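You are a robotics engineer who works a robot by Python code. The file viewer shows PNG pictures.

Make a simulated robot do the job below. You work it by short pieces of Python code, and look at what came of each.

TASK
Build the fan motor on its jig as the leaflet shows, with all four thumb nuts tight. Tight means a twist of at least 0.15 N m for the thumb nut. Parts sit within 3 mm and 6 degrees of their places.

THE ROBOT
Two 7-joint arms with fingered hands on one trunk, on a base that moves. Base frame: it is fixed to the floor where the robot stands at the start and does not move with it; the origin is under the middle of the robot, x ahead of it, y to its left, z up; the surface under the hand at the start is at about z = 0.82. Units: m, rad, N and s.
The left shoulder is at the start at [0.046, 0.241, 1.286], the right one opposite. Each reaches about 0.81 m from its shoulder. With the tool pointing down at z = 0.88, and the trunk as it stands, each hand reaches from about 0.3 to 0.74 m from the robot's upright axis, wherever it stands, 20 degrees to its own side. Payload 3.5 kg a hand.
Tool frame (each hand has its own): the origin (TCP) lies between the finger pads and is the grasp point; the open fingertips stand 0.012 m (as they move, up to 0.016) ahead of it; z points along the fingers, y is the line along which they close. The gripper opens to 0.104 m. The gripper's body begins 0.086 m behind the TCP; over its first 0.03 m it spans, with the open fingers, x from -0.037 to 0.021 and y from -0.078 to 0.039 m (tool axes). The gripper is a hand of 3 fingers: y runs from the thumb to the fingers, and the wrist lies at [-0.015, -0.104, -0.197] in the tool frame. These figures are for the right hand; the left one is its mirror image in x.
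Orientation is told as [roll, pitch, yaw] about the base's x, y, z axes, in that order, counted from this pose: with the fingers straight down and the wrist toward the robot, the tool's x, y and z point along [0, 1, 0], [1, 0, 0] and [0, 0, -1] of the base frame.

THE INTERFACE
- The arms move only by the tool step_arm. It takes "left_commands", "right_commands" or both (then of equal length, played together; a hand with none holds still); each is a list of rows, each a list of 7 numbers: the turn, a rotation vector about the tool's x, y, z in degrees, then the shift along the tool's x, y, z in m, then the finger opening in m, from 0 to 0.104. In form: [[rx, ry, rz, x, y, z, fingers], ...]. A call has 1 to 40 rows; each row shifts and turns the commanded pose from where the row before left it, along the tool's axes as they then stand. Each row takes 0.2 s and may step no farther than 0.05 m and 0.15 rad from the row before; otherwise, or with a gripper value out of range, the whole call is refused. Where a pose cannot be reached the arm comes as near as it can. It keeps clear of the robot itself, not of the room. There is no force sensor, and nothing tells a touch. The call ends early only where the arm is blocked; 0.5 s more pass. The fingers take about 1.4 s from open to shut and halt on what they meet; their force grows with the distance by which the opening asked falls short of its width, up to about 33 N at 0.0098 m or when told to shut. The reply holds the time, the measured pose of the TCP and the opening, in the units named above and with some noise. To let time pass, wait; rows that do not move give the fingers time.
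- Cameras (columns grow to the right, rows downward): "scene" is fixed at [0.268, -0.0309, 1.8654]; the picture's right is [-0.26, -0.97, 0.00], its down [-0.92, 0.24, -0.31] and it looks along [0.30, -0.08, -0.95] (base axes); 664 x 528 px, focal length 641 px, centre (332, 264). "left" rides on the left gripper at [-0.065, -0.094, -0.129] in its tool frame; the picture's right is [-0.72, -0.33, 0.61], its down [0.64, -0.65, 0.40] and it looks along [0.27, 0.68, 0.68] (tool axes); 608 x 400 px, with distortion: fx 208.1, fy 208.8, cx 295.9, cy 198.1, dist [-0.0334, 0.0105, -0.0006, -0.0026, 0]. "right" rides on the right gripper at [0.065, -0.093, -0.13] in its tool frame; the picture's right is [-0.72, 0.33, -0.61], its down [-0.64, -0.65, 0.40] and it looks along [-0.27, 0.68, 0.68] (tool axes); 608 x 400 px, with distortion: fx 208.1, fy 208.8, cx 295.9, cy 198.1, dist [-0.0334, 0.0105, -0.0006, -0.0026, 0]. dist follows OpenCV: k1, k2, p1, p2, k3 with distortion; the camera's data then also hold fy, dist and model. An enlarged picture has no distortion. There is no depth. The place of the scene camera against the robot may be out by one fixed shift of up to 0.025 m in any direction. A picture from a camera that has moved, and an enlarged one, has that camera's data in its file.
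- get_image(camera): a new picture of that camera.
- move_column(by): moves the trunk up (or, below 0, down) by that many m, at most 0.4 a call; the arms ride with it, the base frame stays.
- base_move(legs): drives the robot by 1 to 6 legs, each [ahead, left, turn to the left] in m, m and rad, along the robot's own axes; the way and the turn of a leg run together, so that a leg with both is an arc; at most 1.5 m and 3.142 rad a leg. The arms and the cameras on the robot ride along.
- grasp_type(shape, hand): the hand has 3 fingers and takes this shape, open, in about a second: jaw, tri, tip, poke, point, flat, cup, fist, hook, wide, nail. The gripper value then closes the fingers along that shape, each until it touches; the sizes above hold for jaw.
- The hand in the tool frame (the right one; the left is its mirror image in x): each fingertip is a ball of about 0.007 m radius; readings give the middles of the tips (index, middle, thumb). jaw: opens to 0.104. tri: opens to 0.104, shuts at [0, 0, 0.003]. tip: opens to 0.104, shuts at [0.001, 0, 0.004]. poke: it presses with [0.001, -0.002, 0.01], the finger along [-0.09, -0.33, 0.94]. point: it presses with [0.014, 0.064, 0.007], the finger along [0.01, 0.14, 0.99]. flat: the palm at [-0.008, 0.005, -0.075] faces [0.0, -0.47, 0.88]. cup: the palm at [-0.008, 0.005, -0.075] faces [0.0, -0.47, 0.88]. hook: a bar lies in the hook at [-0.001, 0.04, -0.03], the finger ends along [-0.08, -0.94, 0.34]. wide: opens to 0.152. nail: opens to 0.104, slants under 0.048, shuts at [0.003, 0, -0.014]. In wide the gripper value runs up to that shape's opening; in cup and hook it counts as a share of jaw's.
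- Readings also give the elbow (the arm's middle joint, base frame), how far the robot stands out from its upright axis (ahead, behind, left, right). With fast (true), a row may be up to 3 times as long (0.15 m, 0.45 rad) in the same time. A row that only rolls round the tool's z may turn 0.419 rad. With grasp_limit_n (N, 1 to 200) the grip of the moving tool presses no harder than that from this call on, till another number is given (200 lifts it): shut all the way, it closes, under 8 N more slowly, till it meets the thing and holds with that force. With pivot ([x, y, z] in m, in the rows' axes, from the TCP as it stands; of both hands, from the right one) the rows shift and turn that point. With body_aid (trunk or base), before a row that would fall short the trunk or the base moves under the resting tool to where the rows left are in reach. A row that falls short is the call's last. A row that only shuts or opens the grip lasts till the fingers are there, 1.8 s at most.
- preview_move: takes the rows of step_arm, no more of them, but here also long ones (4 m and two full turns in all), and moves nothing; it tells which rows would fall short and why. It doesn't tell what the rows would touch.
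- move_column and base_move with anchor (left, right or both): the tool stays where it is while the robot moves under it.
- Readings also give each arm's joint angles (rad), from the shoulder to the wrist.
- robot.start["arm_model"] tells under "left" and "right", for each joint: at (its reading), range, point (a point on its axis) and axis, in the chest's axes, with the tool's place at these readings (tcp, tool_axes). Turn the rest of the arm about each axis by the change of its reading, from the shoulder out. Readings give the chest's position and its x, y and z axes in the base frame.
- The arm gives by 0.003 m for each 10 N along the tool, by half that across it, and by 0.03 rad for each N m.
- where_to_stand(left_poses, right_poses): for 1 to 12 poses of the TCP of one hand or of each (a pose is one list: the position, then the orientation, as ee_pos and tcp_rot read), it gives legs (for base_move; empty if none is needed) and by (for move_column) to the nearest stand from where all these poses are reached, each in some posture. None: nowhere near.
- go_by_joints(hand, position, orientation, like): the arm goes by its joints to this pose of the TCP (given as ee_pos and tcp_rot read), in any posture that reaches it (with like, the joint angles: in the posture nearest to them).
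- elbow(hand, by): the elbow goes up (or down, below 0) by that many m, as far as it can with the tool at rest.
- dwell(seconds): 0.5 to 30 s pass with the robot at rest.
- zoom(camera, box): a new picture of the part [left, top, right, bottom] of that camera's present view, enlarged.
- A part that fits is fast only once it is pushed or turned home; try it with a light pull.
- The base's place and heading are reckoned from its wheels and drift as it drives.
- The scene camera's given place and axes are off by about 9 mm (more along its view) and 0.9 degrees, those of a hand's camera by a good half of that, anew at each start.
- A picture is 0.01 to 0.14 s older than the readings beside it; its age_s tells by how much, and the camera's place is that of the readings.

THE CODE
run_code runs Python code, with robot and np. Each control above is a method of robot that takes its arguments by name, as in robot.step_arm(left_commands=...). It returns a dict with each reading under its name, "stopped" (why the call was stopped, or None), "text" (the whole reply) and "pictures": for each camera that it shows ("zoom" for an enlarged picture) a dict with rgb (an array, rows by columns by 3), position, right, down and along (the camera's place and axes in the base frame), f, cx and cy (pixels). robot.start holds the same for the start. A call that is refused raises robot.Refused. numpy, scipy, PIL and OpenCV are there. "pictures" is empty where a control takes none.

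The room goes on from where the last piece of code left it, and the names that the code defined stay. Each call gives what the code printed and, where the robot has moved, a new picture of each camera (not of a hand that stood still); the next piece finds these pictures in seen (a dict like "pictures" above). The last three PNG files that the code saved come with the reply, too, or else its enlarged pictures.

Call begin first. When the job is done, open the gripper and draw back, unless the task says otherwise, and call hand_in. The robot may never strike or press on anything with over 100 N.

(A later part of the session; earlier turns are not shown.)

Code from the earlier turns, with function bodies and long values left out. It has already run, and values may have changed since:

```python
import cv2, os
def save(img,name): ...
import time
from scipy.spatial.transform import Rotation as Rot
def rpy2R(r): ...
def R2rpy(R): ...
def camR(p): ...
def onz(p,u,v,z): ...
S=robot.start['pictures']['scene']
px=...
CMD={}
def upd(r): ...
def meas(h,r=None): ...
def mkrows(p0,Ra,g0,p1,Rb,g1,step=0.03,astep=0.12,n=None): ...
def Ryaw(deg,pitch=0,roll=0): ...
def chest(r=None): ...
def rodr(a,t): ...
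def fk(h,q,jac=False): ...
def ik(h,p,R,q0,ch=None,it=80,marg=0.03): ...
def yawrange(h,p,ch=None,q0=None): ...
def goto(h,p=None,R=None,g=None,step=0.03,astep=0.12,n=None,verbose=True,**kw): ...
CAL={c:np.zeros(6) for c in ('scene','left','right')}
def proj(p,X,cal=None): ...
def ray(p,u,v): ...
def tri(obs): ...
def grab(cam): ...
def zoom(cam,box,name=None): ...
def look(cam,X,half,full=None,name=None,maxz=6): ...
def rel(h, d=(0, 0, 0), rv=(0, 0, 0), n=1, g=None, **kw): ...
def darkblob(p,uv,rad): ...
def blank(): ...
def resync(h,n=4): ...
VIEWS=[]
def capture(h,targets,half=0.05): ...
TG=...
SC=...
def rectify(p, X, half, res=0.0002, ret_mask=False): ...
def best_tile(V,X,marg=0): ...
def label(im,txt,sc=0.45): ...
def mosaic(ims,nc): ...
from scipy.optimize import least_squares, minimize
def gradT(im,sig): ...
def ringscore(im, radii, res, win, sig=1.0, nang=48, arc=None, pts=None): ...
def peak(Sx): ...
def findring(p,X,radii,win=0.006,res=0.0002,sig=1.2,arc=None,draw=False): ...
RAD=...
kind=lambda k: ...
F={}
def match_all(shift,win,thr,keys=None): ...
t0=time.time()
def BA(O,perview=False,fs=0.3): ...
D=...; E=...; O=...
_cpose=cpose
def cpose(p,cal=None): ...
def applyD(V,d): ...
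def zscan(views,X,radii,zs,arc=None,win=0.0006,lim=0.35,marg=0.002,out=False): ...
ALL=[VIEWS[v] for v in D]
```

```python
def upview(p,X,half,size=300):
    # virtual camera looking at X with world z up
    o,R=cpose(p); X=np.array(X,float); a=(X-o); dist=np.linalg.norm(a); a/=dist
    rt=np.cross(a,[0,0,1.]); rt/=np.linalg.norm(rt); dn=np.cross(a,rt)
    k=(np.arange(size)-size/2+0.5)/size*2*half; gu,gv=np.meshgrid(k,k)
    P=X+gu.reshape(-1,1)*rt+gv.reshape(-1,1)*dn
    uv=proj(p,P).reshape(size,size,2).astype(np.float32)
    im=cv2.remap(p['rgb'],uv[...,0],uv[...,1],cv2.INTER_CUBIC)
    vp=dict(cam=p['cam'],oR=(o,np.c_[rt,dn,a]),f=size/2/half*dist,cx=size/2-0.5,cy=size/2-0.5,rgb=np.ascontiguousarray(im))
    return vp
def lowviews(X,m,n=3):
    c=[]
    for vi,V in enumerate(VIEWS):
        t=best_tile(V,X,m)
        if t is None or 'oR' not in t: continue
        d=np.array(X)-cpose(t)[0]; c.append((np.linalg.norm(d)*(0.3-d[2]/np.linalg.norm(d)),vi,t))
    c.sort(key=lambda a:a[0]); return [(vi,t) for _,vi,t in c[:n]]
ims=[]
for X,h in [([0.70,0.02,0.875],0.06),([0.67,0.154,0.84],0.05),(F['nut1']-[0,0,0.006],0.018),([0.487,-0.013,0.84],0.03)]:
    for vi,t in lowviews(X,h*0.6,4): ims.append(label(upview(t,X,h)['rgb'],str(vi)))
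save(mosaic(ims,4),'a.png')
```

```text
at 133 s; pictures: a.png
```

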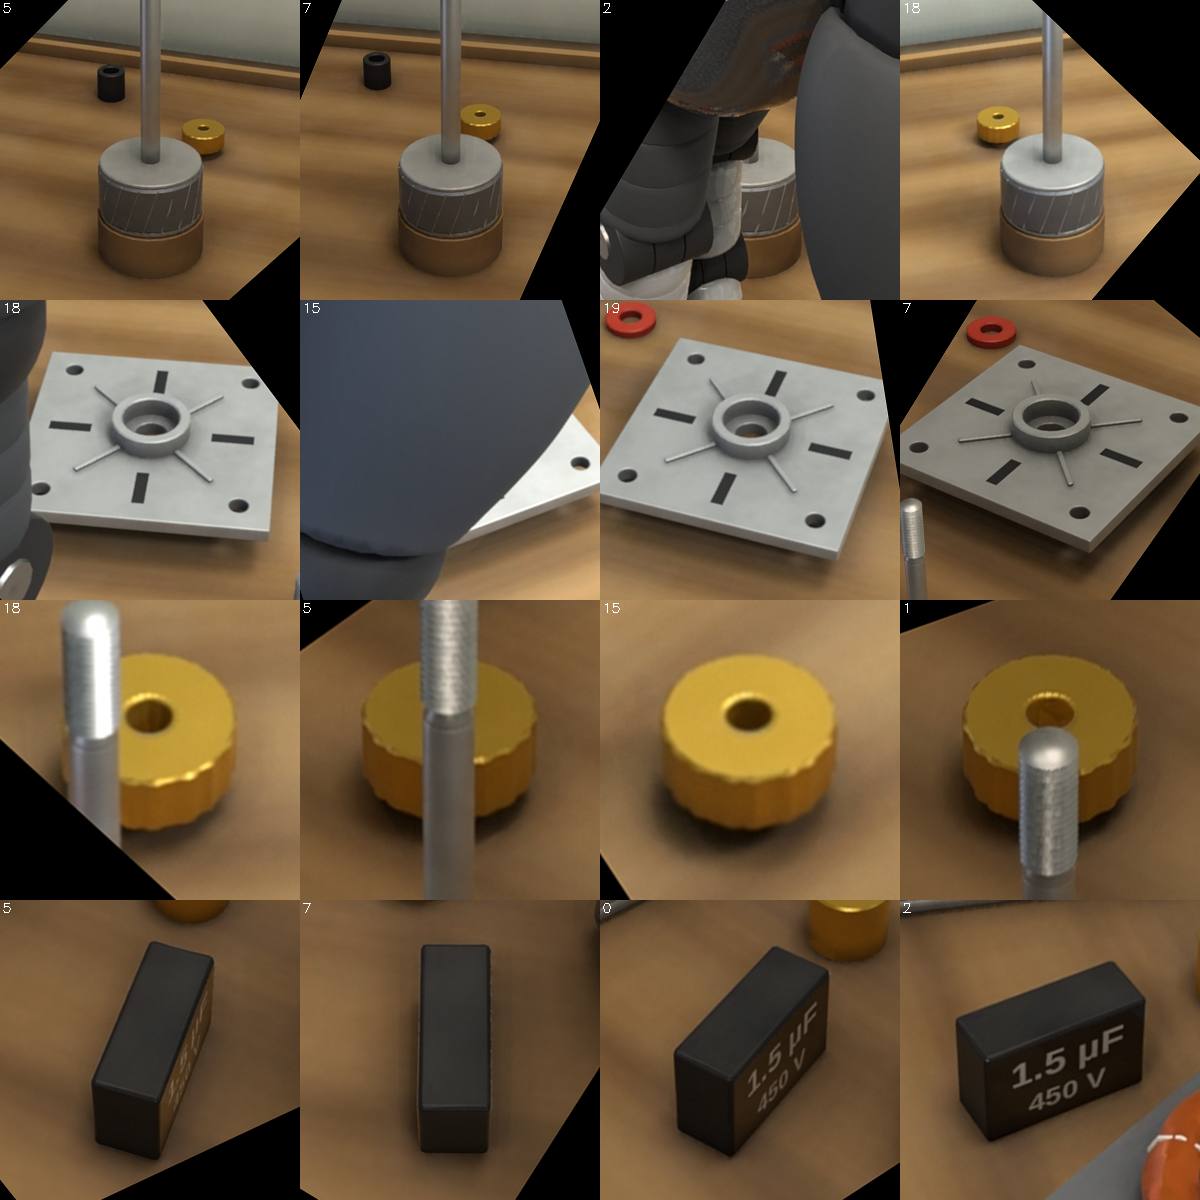

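```python
def grid_on(im,X,res,stepm=0.01):
    im=np.ascontiguousarray(im); n=im.shape[0]//2
    for gx in np.arange(np.ceil((X[0]-n*res)/stepm),np.floor((X[0]+n*res)/stepm)+1):
        i=int(round(n-(gx*stepm-X[0])/res)); cv2.line(im,(0,i),(8,i),(0,255,255),1); cv2.putText(im,'%d'%round(gx*stepm*1000),(9,i+4),0,0.35,(0,255,255),1)
    for gy in np.arange(np.ceil((X[1]-n*res)/stepm),np.floor((X[1]+n*res)/stepm)+1):
        j=int(round(n-(gy*stepm-X[1])/res)); cv2.line(im,(j,0),(j,8),(0,255,255),1); cv2.putText(im,'%d'%round(gy*stepm*1000),(j-10,19),0,0.35,(0,255,255),1)
    return im
Hc=onz(S,*px['housing'],0.838); print(Hc)
b=zscan(ALL+[SC],Hc,[0.0128,0.0092],np.arange(0.832,0.845,0.0005),win=0.004,lim=0.55); print('boss',b); Hc=b[1:]
bp=zscan(ALL+[SC],np.mean([F['ph%d'%i] for i in range(4)],0),[0.0128,0.0092],np.arange(0.848,0.858,0.0005),win=0.001,lim=0.55); print('plate boss',bp)
br=zscan(ALL+[SC],onz(S,239,223,0.875),[0.0202],np.arange(0.862,0.885,0.0005),win=0.004,lim=0.45); print('rotor top',br)
ims=[]
for vi,t in lowviews([Hc[0],Hc[1],0.87],0.045,4): ims.append(label(upview(t,[Hc[0],Hc[1],0.87],0.075,500)['rgb'],str(vi)))
save(mosaic(ims,2),'a.png')
```

```text
[0.5068 0.0847 0.838 ]
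boss [2.8274 0.5049 0.0842 0.8435]
plate boss [2.1142 0.6699 0.1536 0.854 ]
rotor top [2.1125 0.6984 0.0193 0.871 ]
Traceback (most recent call last):
  File "code23", line 15, in <module>
    save(mosaic(ims,2),'a.png')
         ~~~~~~^^^^^^^
  File "code17", line 21, in mosaic
    h=max(i.shape[0] for i in ims); w=max(i.shape[1] for i in ims)
ValueError: max() iterable argument is empty
at 133 s; pictures: none, as the robot has not moved
```

```python
def localize(V,keys,win=0.003,thr=2.0,verbose=True,sp=0.001,sr=0.002):
    ob=[]
    for k in keys:
        t=best_tile(V,F[k],max(RAD[kind(k)])+0.002)
        if t is None: continue
        d=F[k]-cpose(t)[0]
        if -d[2]/np.linalg.norm(d)<0.42: continue
        Y,s=findring(t,F[k],RAD[kind(k)],win,res=0.00015 if win<0.004 else 0.00025,sig=1.5)
        if s>thr: ob.append((k,t,proj(t,Y)[0]))
    tc=meas(V['cam'],V['r'])[0]
    def res(d,fs=0.1,raw=False):
        dR=Rot.from_rotvec(d[:3]).as_matrix(); e=[]
        for k,t,uv in ob:
            o,R=_cpose(t); Y=(F[k]-(tc+dR@(o-tc)+d[3:]))@(dR@R)
            e.append((Y[:2]/Y[2]-[(uv[0]-t['cx'])/t['f'],(uv[1]-t['cy'])/t['f']])*Y[2]*1000)
        e=np.array(e).reshape(-1,2)
        if raw: return np.linalg.norm(e,axis=1)
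        e=e/fs; n2=(e**2).sum(1,keepdims=True)+1e-12
        return np.r_[(e*np.sqrt(np.log1p(n2)/n2)).ravel(),d[:3]/sr,d[3:]/sp]
    d=least_squares(res,np.zeros(6),x_scale=0.001,args=(0.7,)).x
    d=least_squares(res,d,x_scale=0.001).x
    applyD(V,d)
    if verbose: print('loc',len(ob),np.degrees(d[:3]).round(2),(d[3:]*1000).round(1),'res',res(d,raw=True).round(2))
    return d
Hm=[Hc[0],Hc[1],0.865]
NV=[]
for p,y in [([0.42,-0.33,0.95],0),([0.50,-0.42,0.93],60),([0.50,-0.28,0.95],-30),([0.46,-0.18,0.97],-20)]:
    goto('right',p,Ryaw(y),verbose=False); V=capture('right',[[0.525,-0.345,0.84],[0.5,-0.096,0.86],[0.72,-0.12,0.84],[0.55,0,0.84]],0.075); localize(V,F); NV.append(V)
HV=[]
for p,y in [([0.46,-0.04,0.97],10),([0.50,-0.02,0.97],60)]:
    goto('right',p,Ryaw(y),verbose=False); V=capture('right',[Hm]+TG[:4],0.07); localize(V,F); HV.append(V)
goto('right',[0.44,-0.2,0.98],Ryaw(30),verbose=False)
for p,y in [([0.52,0.20,0.97],-70),([0.45,0.18,0.97],-20)]:
    goto('left',p,Ryaw(y),verbose=False); V=capture('left',[Hm]+TG[:4],0.07); localize(V,F); HV.append(V)
HU=[upview(best_tile(V,Hm),Hm,0.075,560) for V in HV]
save(mosaic([u['rgb'] for u in HU],2),'a.png')
```

```text
loc 8 [-0.05 -0.01 -0.05] [0.4 1.7 0.6] res [0.01 0.08 0.02 0.13 0.01 0.2  0.03 0.03]
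loc 4 [0.01 0.11 0.03] [-0.2  1.3 -0.4] res [0.05 0.04 0.01 0.02]
loc 4 [ 0.02 -0.    0.02] [0.4 1.1 0.4] res [0.3  0.02 0.02 0.16]
loc 10 [-0.01 -0.    0.07] [ 1.  -0.2  1. ] res [0.03 0.12 0.06 0.04 0.01 0.11 0.05 0.02 0.04 0.02]
loc 11 [ 0.01 -0.04  0.06] [-0.3  0.5  0.5] res [0.04 0.76 0.09 0.08 0.02 0.02 0.06 0.03 0.04 0.03 0.  ]
loc 8 [0.05 0.03 0.05] [-0.9 -0.8 -0.7] res [0.02 0.03 0.03 0.02 0.07 0.01 0.02 0.02]
loc 8 [0.03 0.04 0.01] [-1.5  0.5  0.2] res [0.04 0.11 0.1  0.03 0.06 0.01 0.01 0.06]
loc 7 [0.03 0.04 0.06] [ 0.9  1.1 -1.1] res [0.04 0.01 0.03 0.01 0.   0.03 0.01]
at 155 s; pictures: scene, right, left, a.png
```

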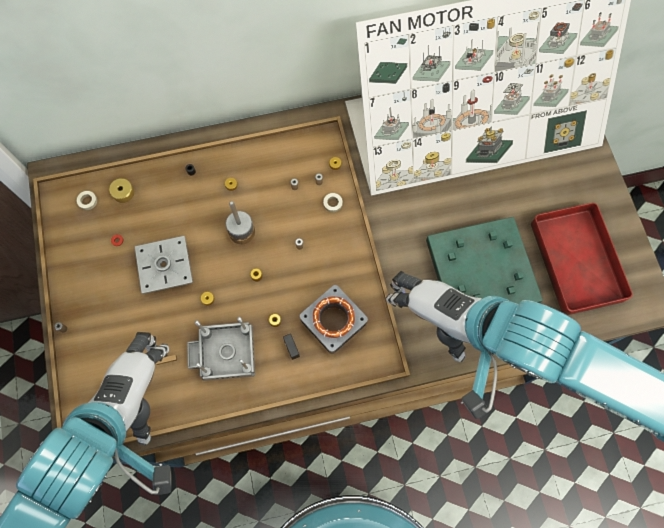

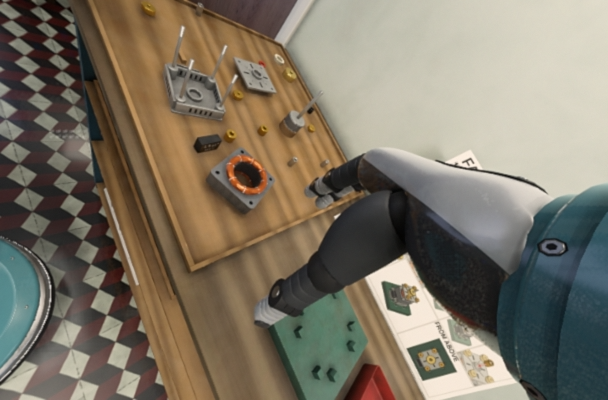

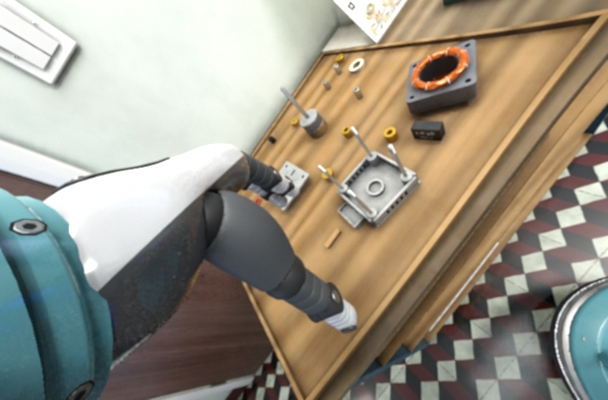

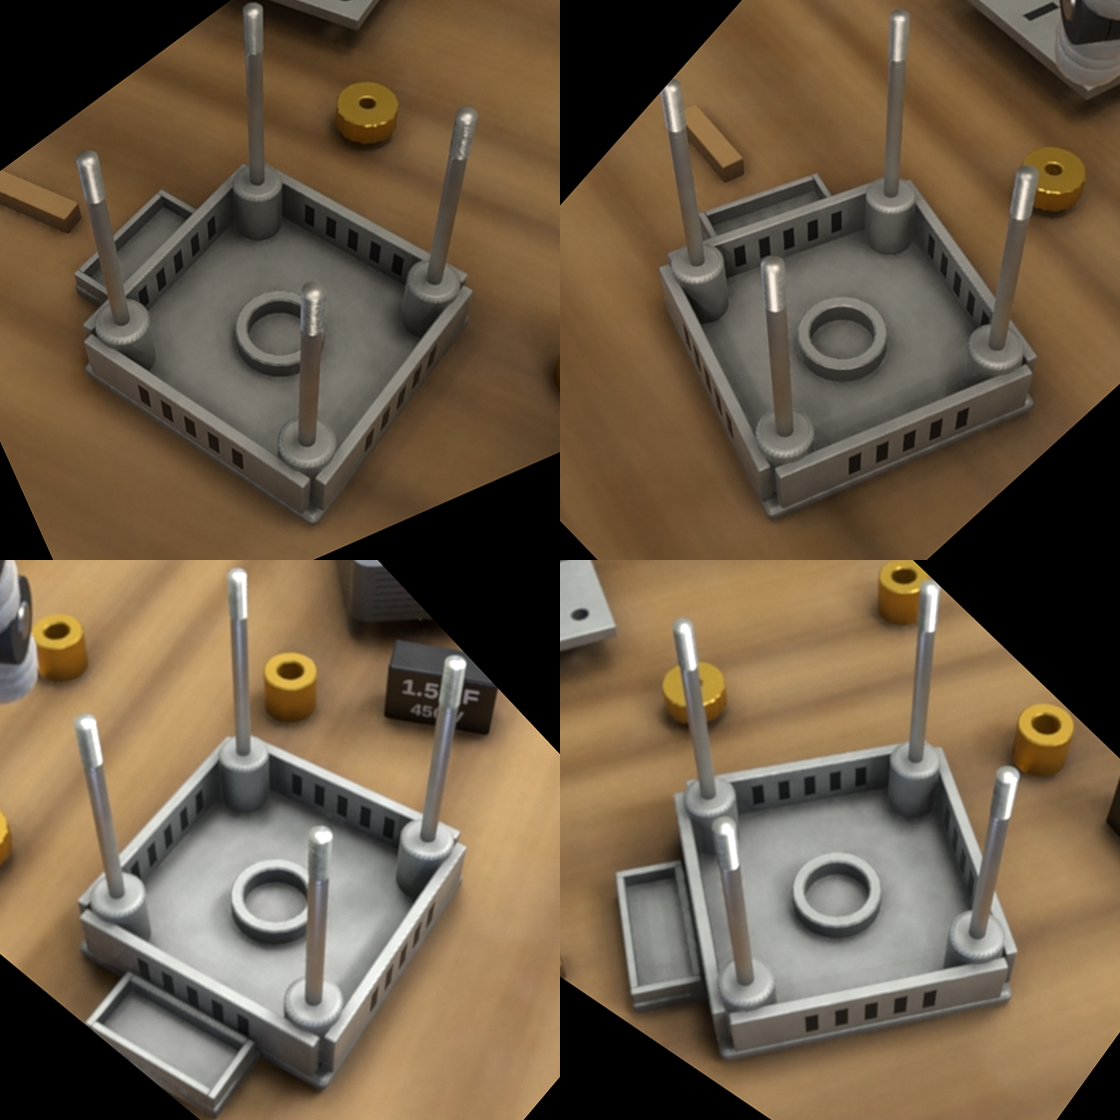

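```python
def T4(name,pts,U=None):
    U=U or HU
    X,e=tri([(U[i],)+tuple(p) for i,p in enumerate(pts) if p]); print(name,X,e); return X
SA=T4('A',[(253,13),(339,20),(86,165),(123,69)]); SB=T4('B',[(466,118),(467,177),(237,18),(370,31)])
SCc=T4('C',[(314,294),(213,268),(455,106),(448,217)]); SD=T4('D',[(88,162),(112,91),(320,278),(164,268)])
Hc=(SA+SB+SCc+SD)/4; ex=(SA+SB-SCc-SD); ey=(SA+SD-SB-SCc); hy=np.degrees((np.arctan2(ex[1],ex[0])+np.arctan2(ey[1],ey[0])-np.pi/2)/2); print(Hc,hy)
RH=Rot.from_euler('z',hy,degrees=True).as_matrix(); H0=np.array([Hc[0],Hc[1],0.8287])
def loc(X): print('   local',(RH.T@(X-H0)*1000).round(1))
loc(T4('pocket top A',[(162,191),(257,174),None,(56,311)]))
loc(T4('pocket top D',[(76,273),None,(213,537),(72,432)]))
loc(T4('base C top',[(313,516),(211,510),None,(451,439)]))
loc(T4('wall top C',[(307,479),None,None,(447,398)]))
loc(T4('post top C',[(309,442),(224,431),(429,280),(418,377)]))
loc(T4('thread end A',[(254,53),(337,59),(94,205),(129,109)]))
loc(SA)
Jm=[0.525,-0.345,0.84]
JU=[upview(best_tile(V,Jm),Jm,0.085,560) for V in NV[:3]+[SC]]
save(mosaic([u['rgb'] for u in JU],2),'a.png')
```

```text
A [0.5418 0.1097 0.9182] [0.1, 0.12, 0.03, 0.05]
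B [0.5311 0.0488 0.9182] [0.05, 0.05, 0.05, 0.1]
C [0.4702 0.0594 0.9185] [0.06, 0.05, 0.17, 0.13]
D [0.4811 0.1203 0.918 ] [0.21, 0.26, 0.09, 0.24]
[0.506  0.0846 0.9182] -9.993342441565883
pocket top A [0.5367 0.1412 0.8389] [0.38, 0.1, 0.4]
   local [20.4 61.1 10.2]
pocket top D [0.497  0.1481 0.8391] [0.12, 0.16, 0.15]
   local [-20.   61.   10.4]
base C top [0.4599 0.0526 0.8327] [0.85, 0.64, 1.49]
   local [-39.9 -39.4   4. ]
wall top C [0.4611 0.0552 0.8524] [0.02, 0.02]
   local [-39.2 -36.8  23.7]
post top C [0.4698 0.0594 0.8532] [0.61, 0.58, 0.32, 0.48]
   local [-31.3 -31.1  24.5]
thread end A [0.5417 0.1098 0.905 ] [0.13, 0.23, 0.11, 0.13]
   local [30.7 31.  76.3]
   local [30.8 31.  89.5]
at 155 s; pictures: a.png
```

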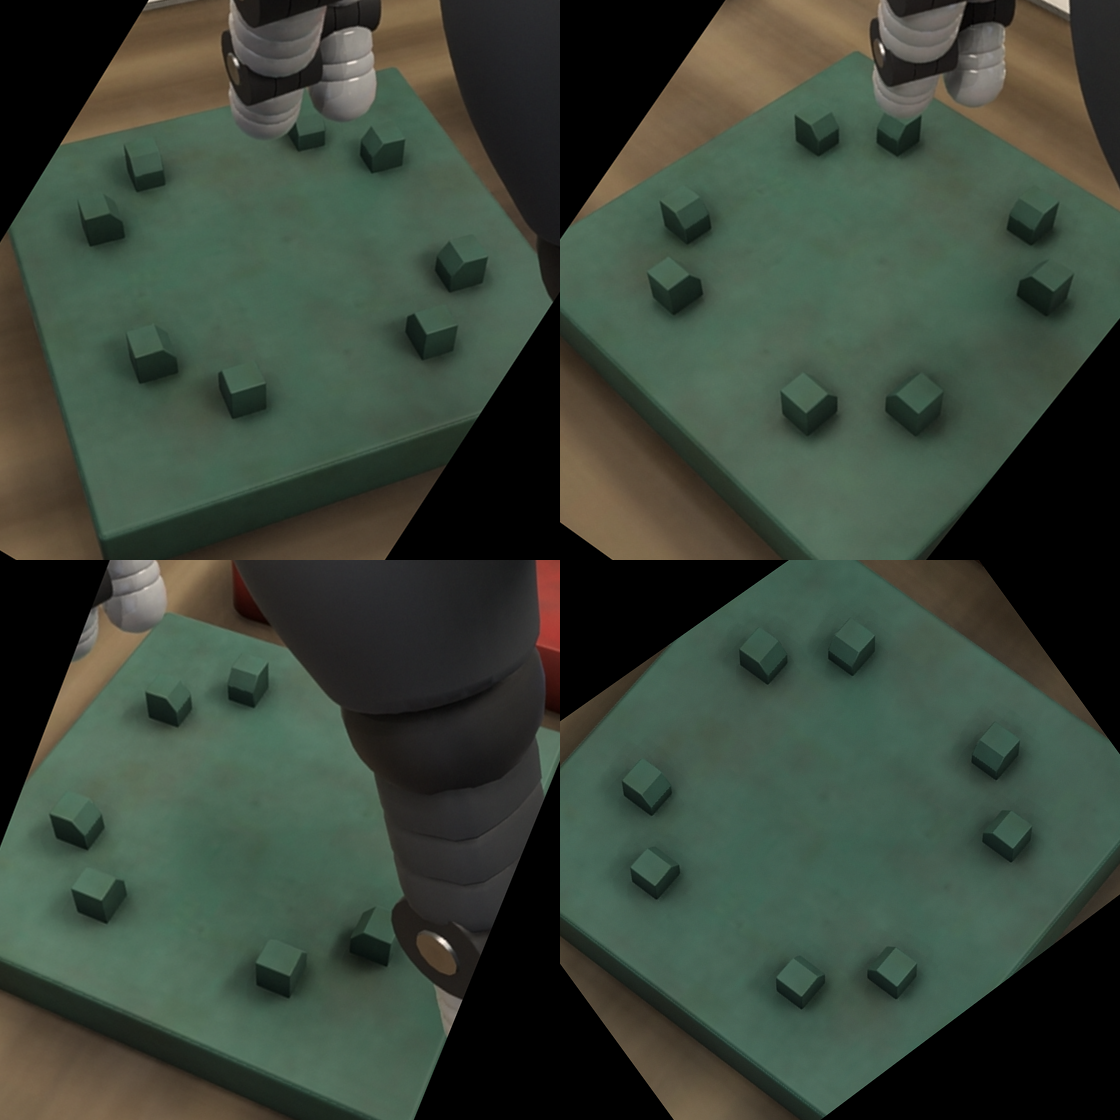

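```python
def Rz(deg): return Rot.from_euler('z',deg,degrees=True).as_matrix()
def seg(a,b,n=5,e=0.12):
    a=np.array(a,float);b=np.array(b,float); s=np.linspace(e,1-e,n)[:,None]; return a+s*(b-a),np.tile((b-a)/np.linalg.norm(b-a),(n,1))
def circ(c,r,n=36,a0=0,a1=2*np.pi):
    th=a0+(np.arange(n)+0.5)/n*(a1-a0); return np.array(c)+r*np.c_[np.cos(th),np.sin(th),0*th],np.c_[-np.sin(th),np.cos(th),0*th]
def cat(L): return np.vstack([l[0] for l in L]),np.vstack([l[1] for l in L])
def gT(p,sig):
    key='g%.1f'%sig
    if key not in p: p[key]=gradT(p['rgb'],sig)
    return p[key]
def samp(A,uv): return cv2.remap(A,uv[...,0].astype(np.float32),uv[...,1].astype(np.float32),cv2.INTER_LINEAR,borderMode=cv2.BORDER_CONSTANT)
def edgefit(model,x0,pics,prior,wins=(0.002,0.001,0.0005,0.0003),thr=0.7,verbose=True):
    # model(x,p,xv)-> points,tangents (xv fixes the visibility); prior = sigma of each parameter
    x=np.array(x0,float); x0=x.copy(); prior=np.array(prior,float)
    for w in wins:
        obs=[]; xv=x.copy()
        for p in pics:
            P,Tn=model(x,p,xv); uv=proj(p,P); t=proj(p,P+1e-4*Tn)-uv; t/=np.linalg.norm(t,axis=1,keepdims=True); nn=np.c_[-t[:,1],t[:,0]]
            o,R=cpose(p); sc=p['f']/np.median((P-o)@R[:,2]); wp=max(w*sc,1.5); ks=np.linspace(-wp,wp,2*int(wp*3)+1)
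            G=uv[:,None,:]+ks[None,:,None]*nn[:,None,:]; a,b,c=[samp(A,G) for A in gT(p,1.0)]
            nu,nv=nn[:,0:1],nn[:,1:2]
            al=np.sqrt(np.maximum(a*nv*nv+2*b*nu*nv+c*nu*nu,0)); ac=np.sqrt(np.maximum(a*nu*nu-2*b*nu*nv+c*nv*nv,0))
            s=al-ac; pk=np.zeros_like(s,bool); pk[:,1:-1]=(al[:,1:-1]>=al[:,:-2])&(al[:,1:-1]>=al[:,2:])
            s=np.where(pk,s,0); j=np.argmax(np.sqrt(np.maximum(s,0))*np.exp(-0.5*(ks/wp)**2),1); sv=s[np.arange(len(j)),j]
            H,W=p['rgb'].shape[:2]; ok=(sv>thr)&(uv[:,0]>4)&(uv[:,1]>4)&(uv[:,0]<W-4)&(uv[:,1]<H-4)
            obs.append((ok,uv+ks[j][:,None]*nn,nn,sc))
        def res(x,raw=False):
            e=[]
            for p,(ok,m,nn,sc) in zip(pics,obs):
                e.append((((proj(p,model(x,p,xv)[0])-m)*nn).sum(1)/sc)[ok])
            e=np.concatenate(e)
            if raw: return e
            e=e/max(w*0.3,0.00012); return np.r_[0.5*np.sign(e)*np.sqrt(np.log1p(e*e)),(x-x0)/prior]
        x=least_squares(res,x,x_scale=prior,max_nfev=15).x
    e=res(x,True); q=[(int(o[0].sum()),len(o[0])) for o in obs]
    if verbose: print('fit pts',q,'med mm',round(1000*np.median(np.abs(e)),3) if len(e) else None)
    edgefit.q=q
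    return x
def overlay(p,P,col=(0,255,255),im=None,s=1):
    im=np.ascontiguousarray(p['rgb'].copy()) if im is None else im
    for u,v in proj(p,P):
        if abs(u)<5000 and abs(v)<5000: cv2.circle(im,(int(round(u*8)),int(round(v*8))),int(5*s),col,-1,cv2.LINE_AA,3)
    return im
def poly_edges(Vt,faces,o,Vv,n=4,sil=False):
    c=Vv.mean(0); E={}
    for f in faces:
        nn=np.cross(Vv[f[1]]-Vv[f[0]],Vv[f[2]]-Vv[f[0]]); fc=Vv[list(f)].mean(0)
        if nn@(fc-c)<0: nn=-nn
        if nn@(o-fc)/np.linalg.norm(nn)/np.linalg.norm(o-fc)>0.12:
            for i in range(len(f)): E[tuple(sorted((f[i],f[(i+1)%len(f)])))]=1
    return [seg(Vt[a],Vt[b],n,0.2) for a,b in E]
PF=[(0,1,2,3,4),(5,6,7,8,9),(1,2,7,6),(2,3,8,7),(3,4,9,8),(4,0,5,9)]
def pegverts(x):
    cx,cy,cz,yaw,s,a,b,w,h,c1,c2=x; out=[]
    for k in range(4):
        R=Rz(yaw+90*k)
        for sg in (-1,1):
            pr=[(a,0),(b,0),(b,h),(a+c1,h),(a,h-c2)]
            out.append(np.array([[u,sg*s+d*w/2,v] for d in (-1,1) for u,v in pr])@R.T+[cx,cy,cz])
    return out
def jigmodel(x,p,xv):
    o=cpose(p)[0]; return cat([e for Vt,Vv in zip(pegverts(x),pegverts(xv)) for e in poly_edges(Vt,PF,o,Vv,3)])
Xa=T4('peg outer top',[(229,392),(246,403)[:0] or None,None,None][:1]+[None]*3,JU) if False else None
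A1,_=tri([(JU[0],238,417),(JU[1],None,None)][:1]+[(JU[3],246,447)]) if False else (None,None)
ims=[rectify(best_tile(V,Jm),[0.525,-0.345,0.84],0.075,0.0003) for V in NV[:3]+[SC]]
save(mosaic([grid_on(i,Jm,0.0003) for i in ims],2),'a.png')
```

```text
at 155 s; pictures: a.png
```

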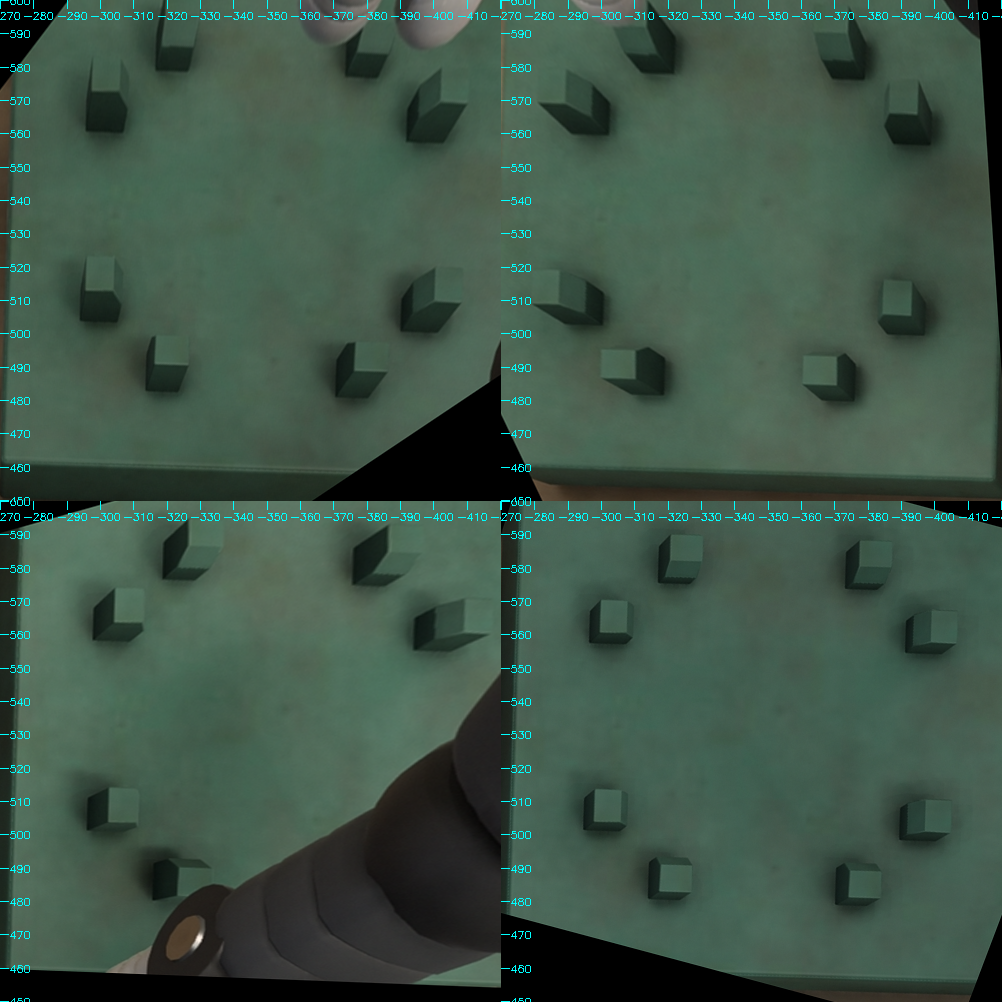

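```python
JT=[best_tile(V,Jm) for V in NV[:3]]
xj=edgefit(jigmodel,[0.5335,-0.348,0.843,-2,0.028,0.0412,0.0532,0.01,0.01,0.004,0.005],JT,[0.003,0.003,0.003,2]+[0.002]*7,wins=(0.003,0.002,0.001,0.0005,0.0003),thr=0.4)
print(xj)
tj=best_tile(SC,Jm)
xs=edgefit(jigmodel,xj,[tj],[0.003,0.003,1e-6,2]+[1e-6]*7,thr=0.4); print(xs)
save(mosaic([overlay(t,jigmodel(xj,t,xj)[0]) for t in JT+[tj]],2),'a.png')
```

```text
fit pts [(227, 264), (250, 288), (189, 270)] med mm 0.138
[ 0.5314 -0.3469  0.8447 -1.7697  0.0279  0.0417  0.0527  0.0096  0.0117  0.0032  0.005 ]
fit pts [(272, 288)] med mm 0.099
[ 0.5314 -0.3469  0.8447 -1.8057  0.0279  0.0417  0.0527  0.0096  0.0117  0.0032  0.005 ]
at 155 s; pictures: a.png
```

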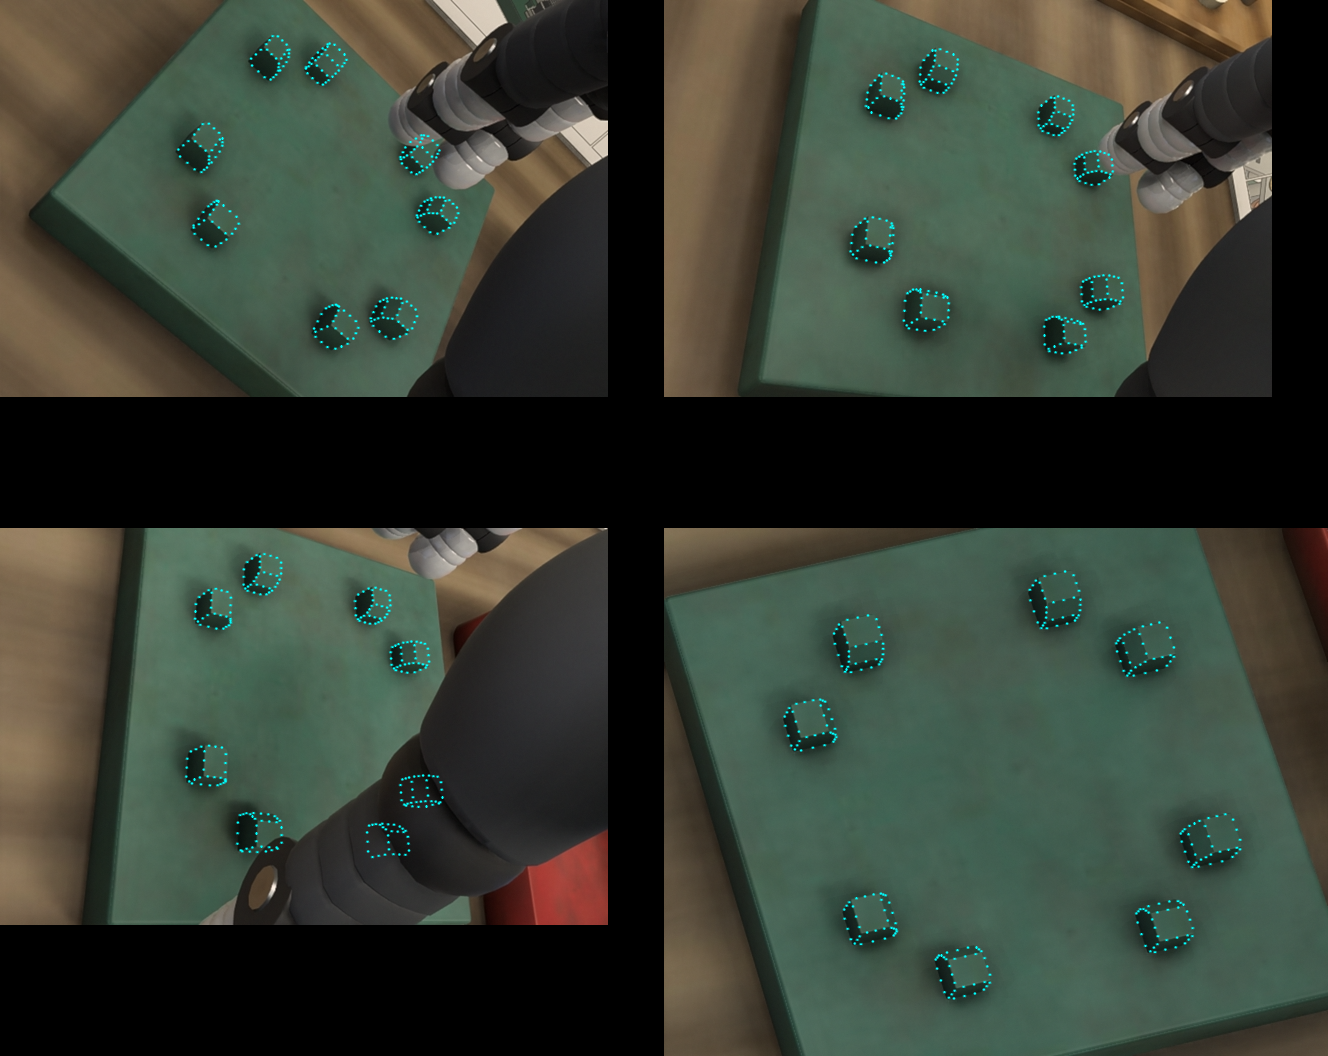

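```python
J=xj[:3].copy(); JY=-1.79
goto('left',[0.50,0.25,0.99],Ryaw(-30)); goto('right',[0.50,-0.22,0.99],Ryaw(20))
r=upd(robot.move_column(by=-0.08,anchor='both')); print(r['text'])
for name,p in [('jig',[J[0],J[1],0.862]),('jig hi',[J[0],J[1],1.0]),('housing',[0.506,0.085,0.845]),('h hi',[0.506,0.085,0.93]),('stator',[0.51,-0.088,0.85]),('rotor',[0.70,0.02,0.9]),('sp3',[0.754,-0.128,0.84])]:
    print(name,yawrange('right',p))
```

```text
left at [0.5    0.2478 0.9897] err mm [ 0.  -2.2 -0.3] rot err deg [0.08 0.02 0.15] grip 0.1037 t 156.0
right at [ 0.5013 -0.2202  0.9864] err mm [ 1.3 -0.2 -3.6] rot err deg [0.37 0.5  0.34] grip 0.1039 t 157.1
clock: 158.9
left_ee_pos: [0.5, 0.2477, 0.9899]
left_tcp_rot: [0.004, 0.0, -0.519]
left_grip_width: 0.1037
left_shape: jaw
left_fingertips: [[-0.007, 0.0585, 0.003], [0.0115, 0.0594, 0.005], [-0.0004, -0.0591, 0.0019]]
left_joint angles: [0.826, 0.888, -0.501, 2.018, 1.063, -1.419, 0.211]
left_elbow: [0.212, 0.4641, 1.0689]
right_ee_pos: [0.5008, -0.2202, 0.9892]
right_tcp_rot: [0.007, 0.002, 0.353]
right_grip_width: 0.1039
right_shape: jaw
right_fingertips: [[0.0055, 0.0588, 0.0027], [-0.0115, 0.0591, 0.0039], [-0.0004, -0.0589, 0.002]]
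right_joint angles: [0.881, 0.824, -0.6, 2.072, 0.906, -1.489, 0.476]
right_elbow: [0.2343, -0.4532, 1.0643]
trunk travel left (down, up): [-0.302, 0.453]
robot x, y, heading: [0.0022, 0.0024, -0.0]
stands out: [0.579, 0.24, 0.544, 0.528]
chest position: [0.0448, -0.0008, 1.2079]
chest axes: [[0.992, 0.0, -0.1261], [0.0, 1.0, 0.0], [0.1261, 0.0, 0.992]]
jig [-160, 120]
jig hi [-160, 140]
housing [-40, 110]
h hi [-50, 120]
stator [-70, 150]
rotor None
sp3 None
at 159 s; pictures: scene, right, left
```

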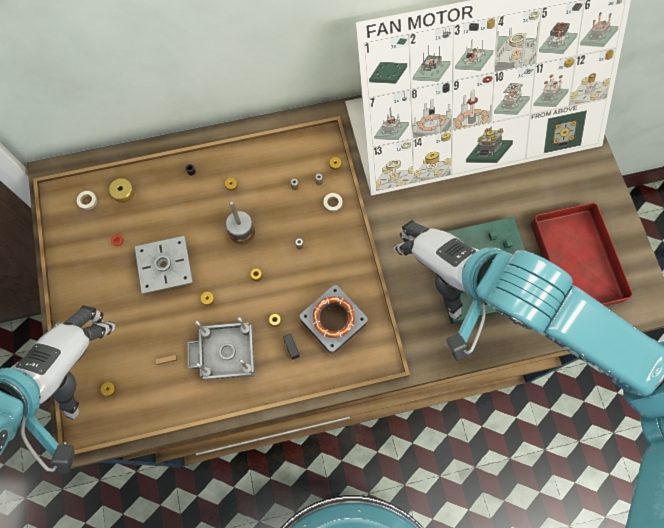

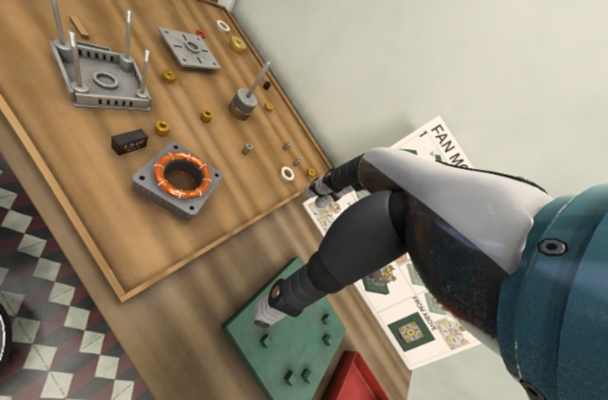

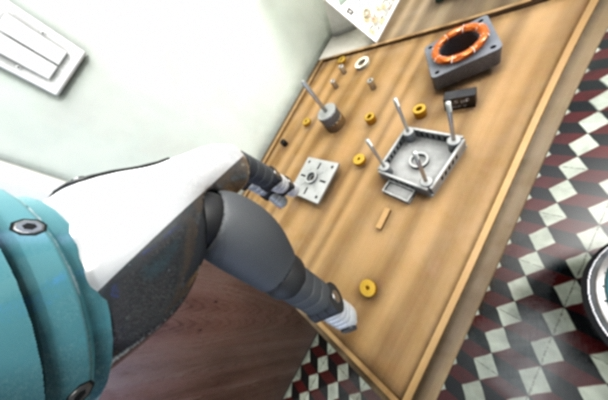

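```python
resync('right',4); resync('left',4)
goto('right',[0.52,-0.16,0.97],Ryaw(0)); goto('left',[0.52,0.06,0.98],Ryaw(-70,-20))
ims=[];ims2=[]
def grip(h,g,n=1,**kw):
    CMD[h][2]=g; r=upd(robot.step_arm(**{h+'_commands':[[0,0,0,0,0,0,float(g)]]*n},**kw)); return r
for sh,gs in [('jaw',[0.08,0.02]),('tri',[0.04,0.02]),('tip',[0.02,0.01]),('nail',[0.03,0.02])]:
    if sh!='jaw': upd(robot.grasp_type(shape=sh,hand='right'))
    for g in gs:
        r=grip('right',g,2); print(sh,g,r['right_grip_width'],r['right_fingertips'])
        P=CMD['right'][0]+[0,0,0.025]
        ims.append(label(upview(look('left',P,0.075),P,0.06,300)['rgb'],f'{sh} {g}'))
        P=CMD['right'][0]
        ims2.append(label(upview(look('right',P,0.055),P,0.045,300)['rgb'],f'{sh} {g}'))
save(mosaic(ims+ims2,4),'a.png')
```

```text
right at [ 0.5176 -0.1583  0.9692] err mm [-2.4  1.7 -0.8] rot err deg [-0.06 -0.06 -0.17] grip 0.1039 t 164.2
left at [0.5188 0.0592 0.9822] err mm [-1.2 -0.8  2.2] rot err deg [-0.34 -0.07  0.02] grip 0.1037 t 166.0
jaw 0.08 0.081 [[0.0064, 0.0453, 0.0046], [-0.0107, 0.0474, 0.004], [-0.0001, -0.0469, 0.0029]]
jaw 0.02 0.0192 [[0.0061, 0.0171, 0.0045], [-0.0107, 0.0176, 0.004], [0.0, -0.0182, 0.0022]]
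tri 0.04 0.0384 [[0.008, 0.0262, 0.004], [-0.0093, 0.0261, 0.0043], [0.0002, -0.0246, 0.0031]]
tri 0.02 0.0174 [[0.0086, 0.0157, 0.0037], [-0.0089, 0.0156, 0.0037], [-0.0001, -0.0149, 0.0034]]
tip 0.02 0.0201 [[0.0015, 0.006, 0.0015], [-0.0092, -0.0037, -0.0495], [0.0011, -0.0077, 0.0001]]
tip 0.01 0.0083 [[0.0011, 0.0106, 0.0037], [-0.0094, -0.0037, -0.0497], [0.0004, -0.0119, 0.0023]]
nail 0.03 0.0303 [[0.0021, 0.0222, -0.0138], [-0.0089, -0.0042, -0.047], [0.0017, -0.0229, -0.0148]]
nail 0.02 0.0198 [[0.0026, 0.0169, -0.0145], [-0.0089, -0.0042, -0.047], [0.002, -0.0161, -0.0151]]
at 182 s; pictures: scene, right, left, a.png
```

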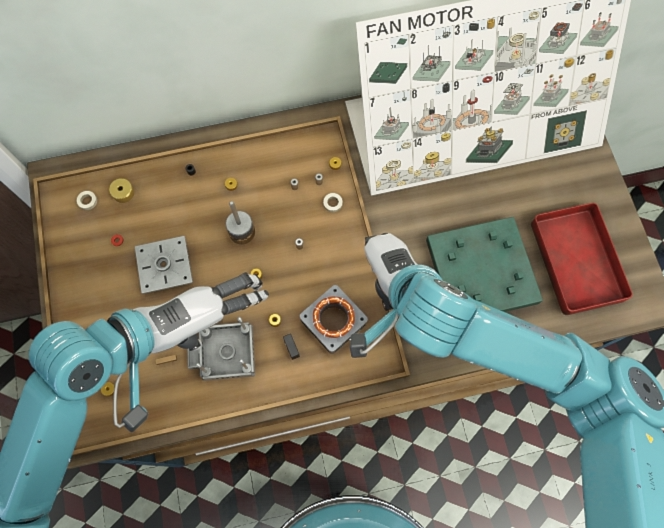

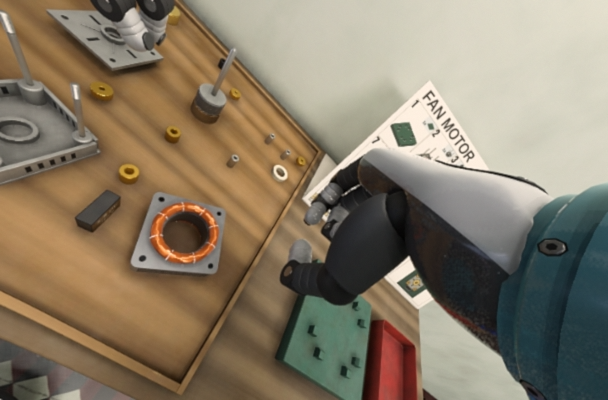

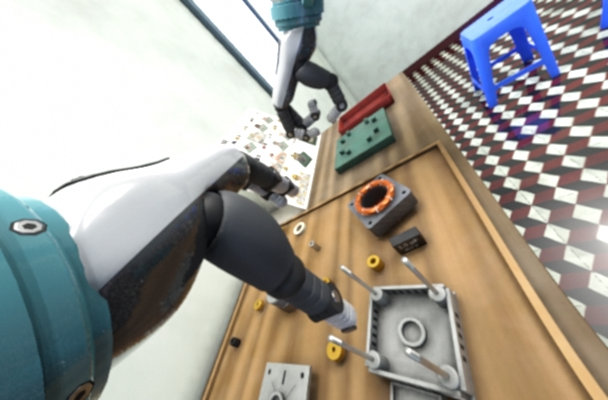

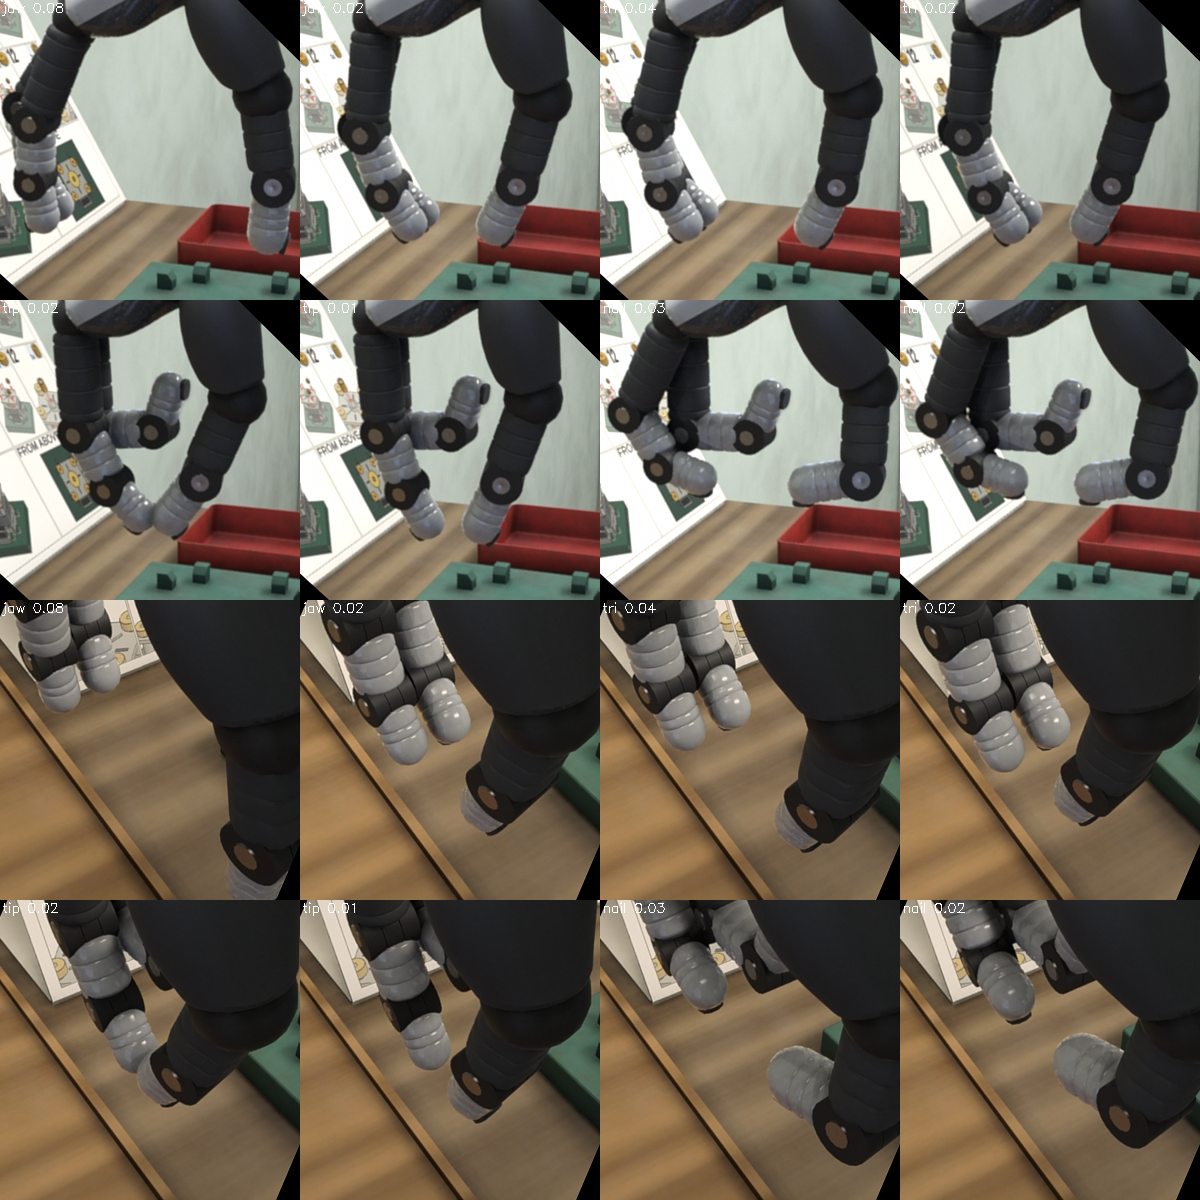

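```python
grip('right',0.104,2); upd(robot.grasp_type(shape='jaw',hand='right')); r=grip('right',0.098,3); print(r['right_fingertips'])
goto('left',[0.52,0.30,0.96],Ryaw(-65))
def truepose(V,d):
    pm,Rm=meas(V['cam'],V['r']); return pm+d[3:],Rot.from_rotvec(d[:3]).as_matrix()@Rm
LM=dict(F)
def near_keys(X,n=10,excl=()):
    ks=[k for k in F if k not in GONE and k not in excl]; ks.sort(key=lambda k:np.linalg.norm(F[k]-X)); return ks[:n]
GONE=set()
def where(h,extra=(),half=0.05,n=9,win=0.003,verbose=True,excl=(),**kw):
    ks=near_keys(CMD[h][0],n,excl); tg=[np.array(e) for e in extra]
    for k in ks:
        if all(np.linalg.norm(F[k]-t)>half*0.6 for t in tg): tg.append(F[k])
    V=capture(h,tg,half); VIEWS.pop(); d=localize(V,ks,win=win,verbose=verbose,**kw); V['true']=truepose(V,d)
    pt,Rt=V['true']; V['err']=(pt-CMD[h][0],Rot.from_matrix(Rt@CMD[h][1].T).as_rotvec())
    if verbose: print(h,'true',pt,'true-cmd mm',(V['err'][0]*1000).round(1),'deg',np.degrees(V['err'][1]).round(2))
    return V
Rg=Ryaw(hy); Pg=H0+0.002*Rg[:,0]+[0,0,0.019]
goto('right',[0.51,-0.05,1.0],Rg); goto('right',[Pg[0],Pg[1],0.99]); goto('right',[Pg[0],Pg[1],0.945])
V=where('right')
```

```text
[[0.0065, 0.0561, 0.0041], [-0.0113, 0.0562, 0.0046], [0.0002, -0.0575, 0.0026]]
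left at [0.5192 0.3005 0.9599] err mm [-0.8  0.5 -0.1] rot err deg [-0.33  0.04 -0.32] grip 0.1037 t 192.1
right at [ 0.5114 -0.0496  0.9985] err mm [ 1.4  0.4 -1.5] rot err deg [-0.18 -0.03 -0.09] grip 0.0979 t 193.3
right at [0.5061 0.0854 0.9893] err mm [-0.3 -1.1 -0.7] rot err deg [-0.18 -0.03 -0.09] grip 0.0979 t 194.7
right at [0.5057 0.0874 0.9434] err mm [-0.7  0.9 -1.6] rot err deg [-0.09 -0.16  0.02] grip 0.0979 t 195.5
loc 7 [-0.06  0.01  0.06] [-0.3  0.3  0.7] res [0.11 0.01 0.07 0.05 0.06 0.02 0.04]
right true [0.5054 0.0877 0.9439] true-cmd mm [-1.   1.1 -1.1] deg [-0.12 -0.04  0.09]
at 196 s; pictures: scene, right, left, 641_zoom.png, 642_zoom.png, 643_zoom.png
```

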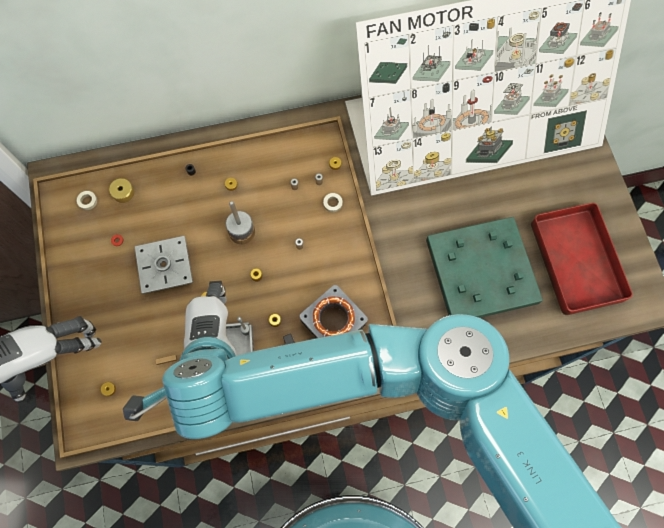

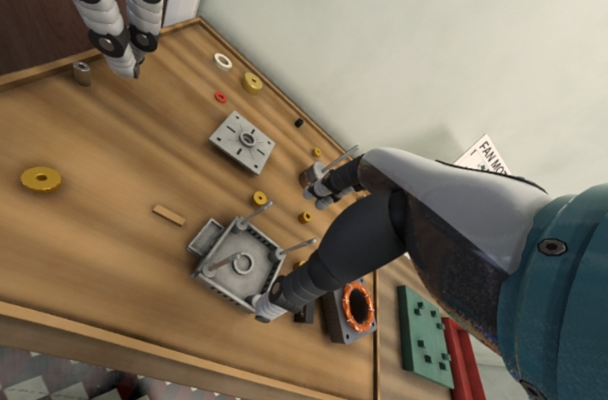

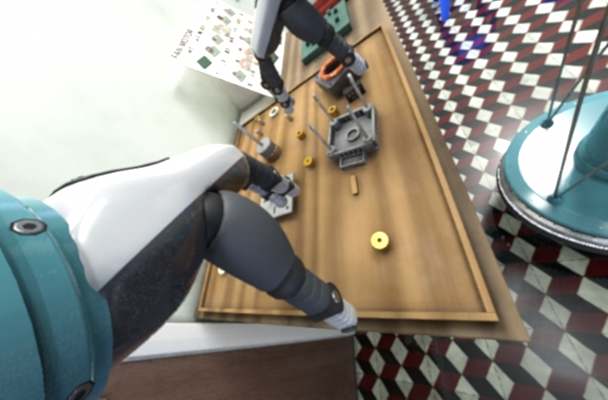

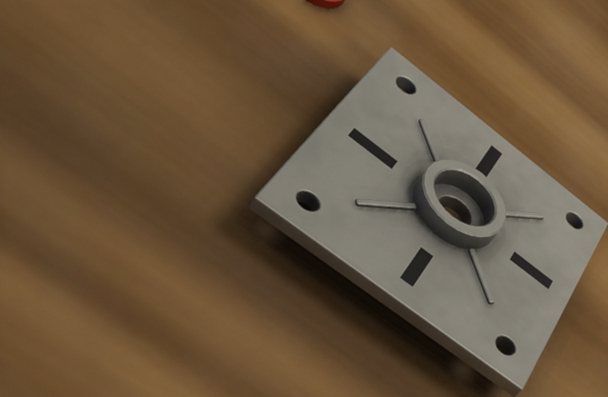

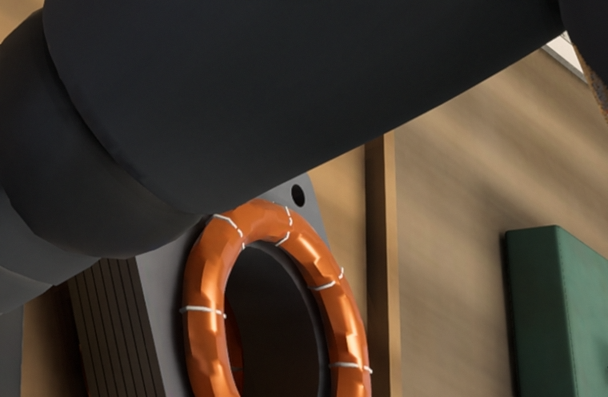

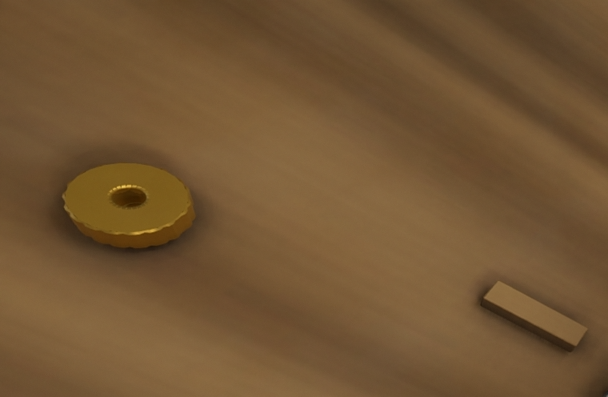

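```python
def adopt(h,V,k=0.7):
    CMD[h][0]=CMD[h][0]+k*V['err'][0]; CMD[h][1]=Rot.from_rotvec(k*V['err'][1]).as_matrix()@CMD[h][1]
def views(X,half,cams=('right','left'),size=400,name='a.png',ov=None):
    us=[upview(look(c,X,half*1.25),X,half,size) for c in cams]
    if name: save(np.hstack([u['rgb'] if ov is None else overlay(u,ov(u)) for u in us]),name)
    return us
adopt('right',V)
goto('right',[Pg[0],Pg[1],0.885],Rg,step=0.015)
V=where('right'); adopt('right',V,0.5)
goto('right',[Pg[0],Pg[1],0.862],Rg,step=0.008)
views(H0+[0,0,0.05],0.08,size=500);
```

```text
right at [0.5099 0.086  0.8848] err mm [ 3.5 -0.5 -0.2] rot err deg [-0.18 -0.03  0.02] grip 0.0979 t 197.1
loc 6 [-0.07 -0.    0.07] [ 1.3 -0.7  0.1] res [0.14 0.02 0.02 0.01 0.02 0.04]
right true [0.511  0.0854 0.8852] true-cmd mm [ 4.6 -1.1  0.2] deg [-0.13 -0.05  0.1 ]
right at [0.504  0.086  0.8609] err mm [-2.4 -0.5 -1.1] rot err deg [-0.07 -0.05  0.02] grip 0.0979 t 198.6
at 199 s; pictures: scene, right, a.png
```

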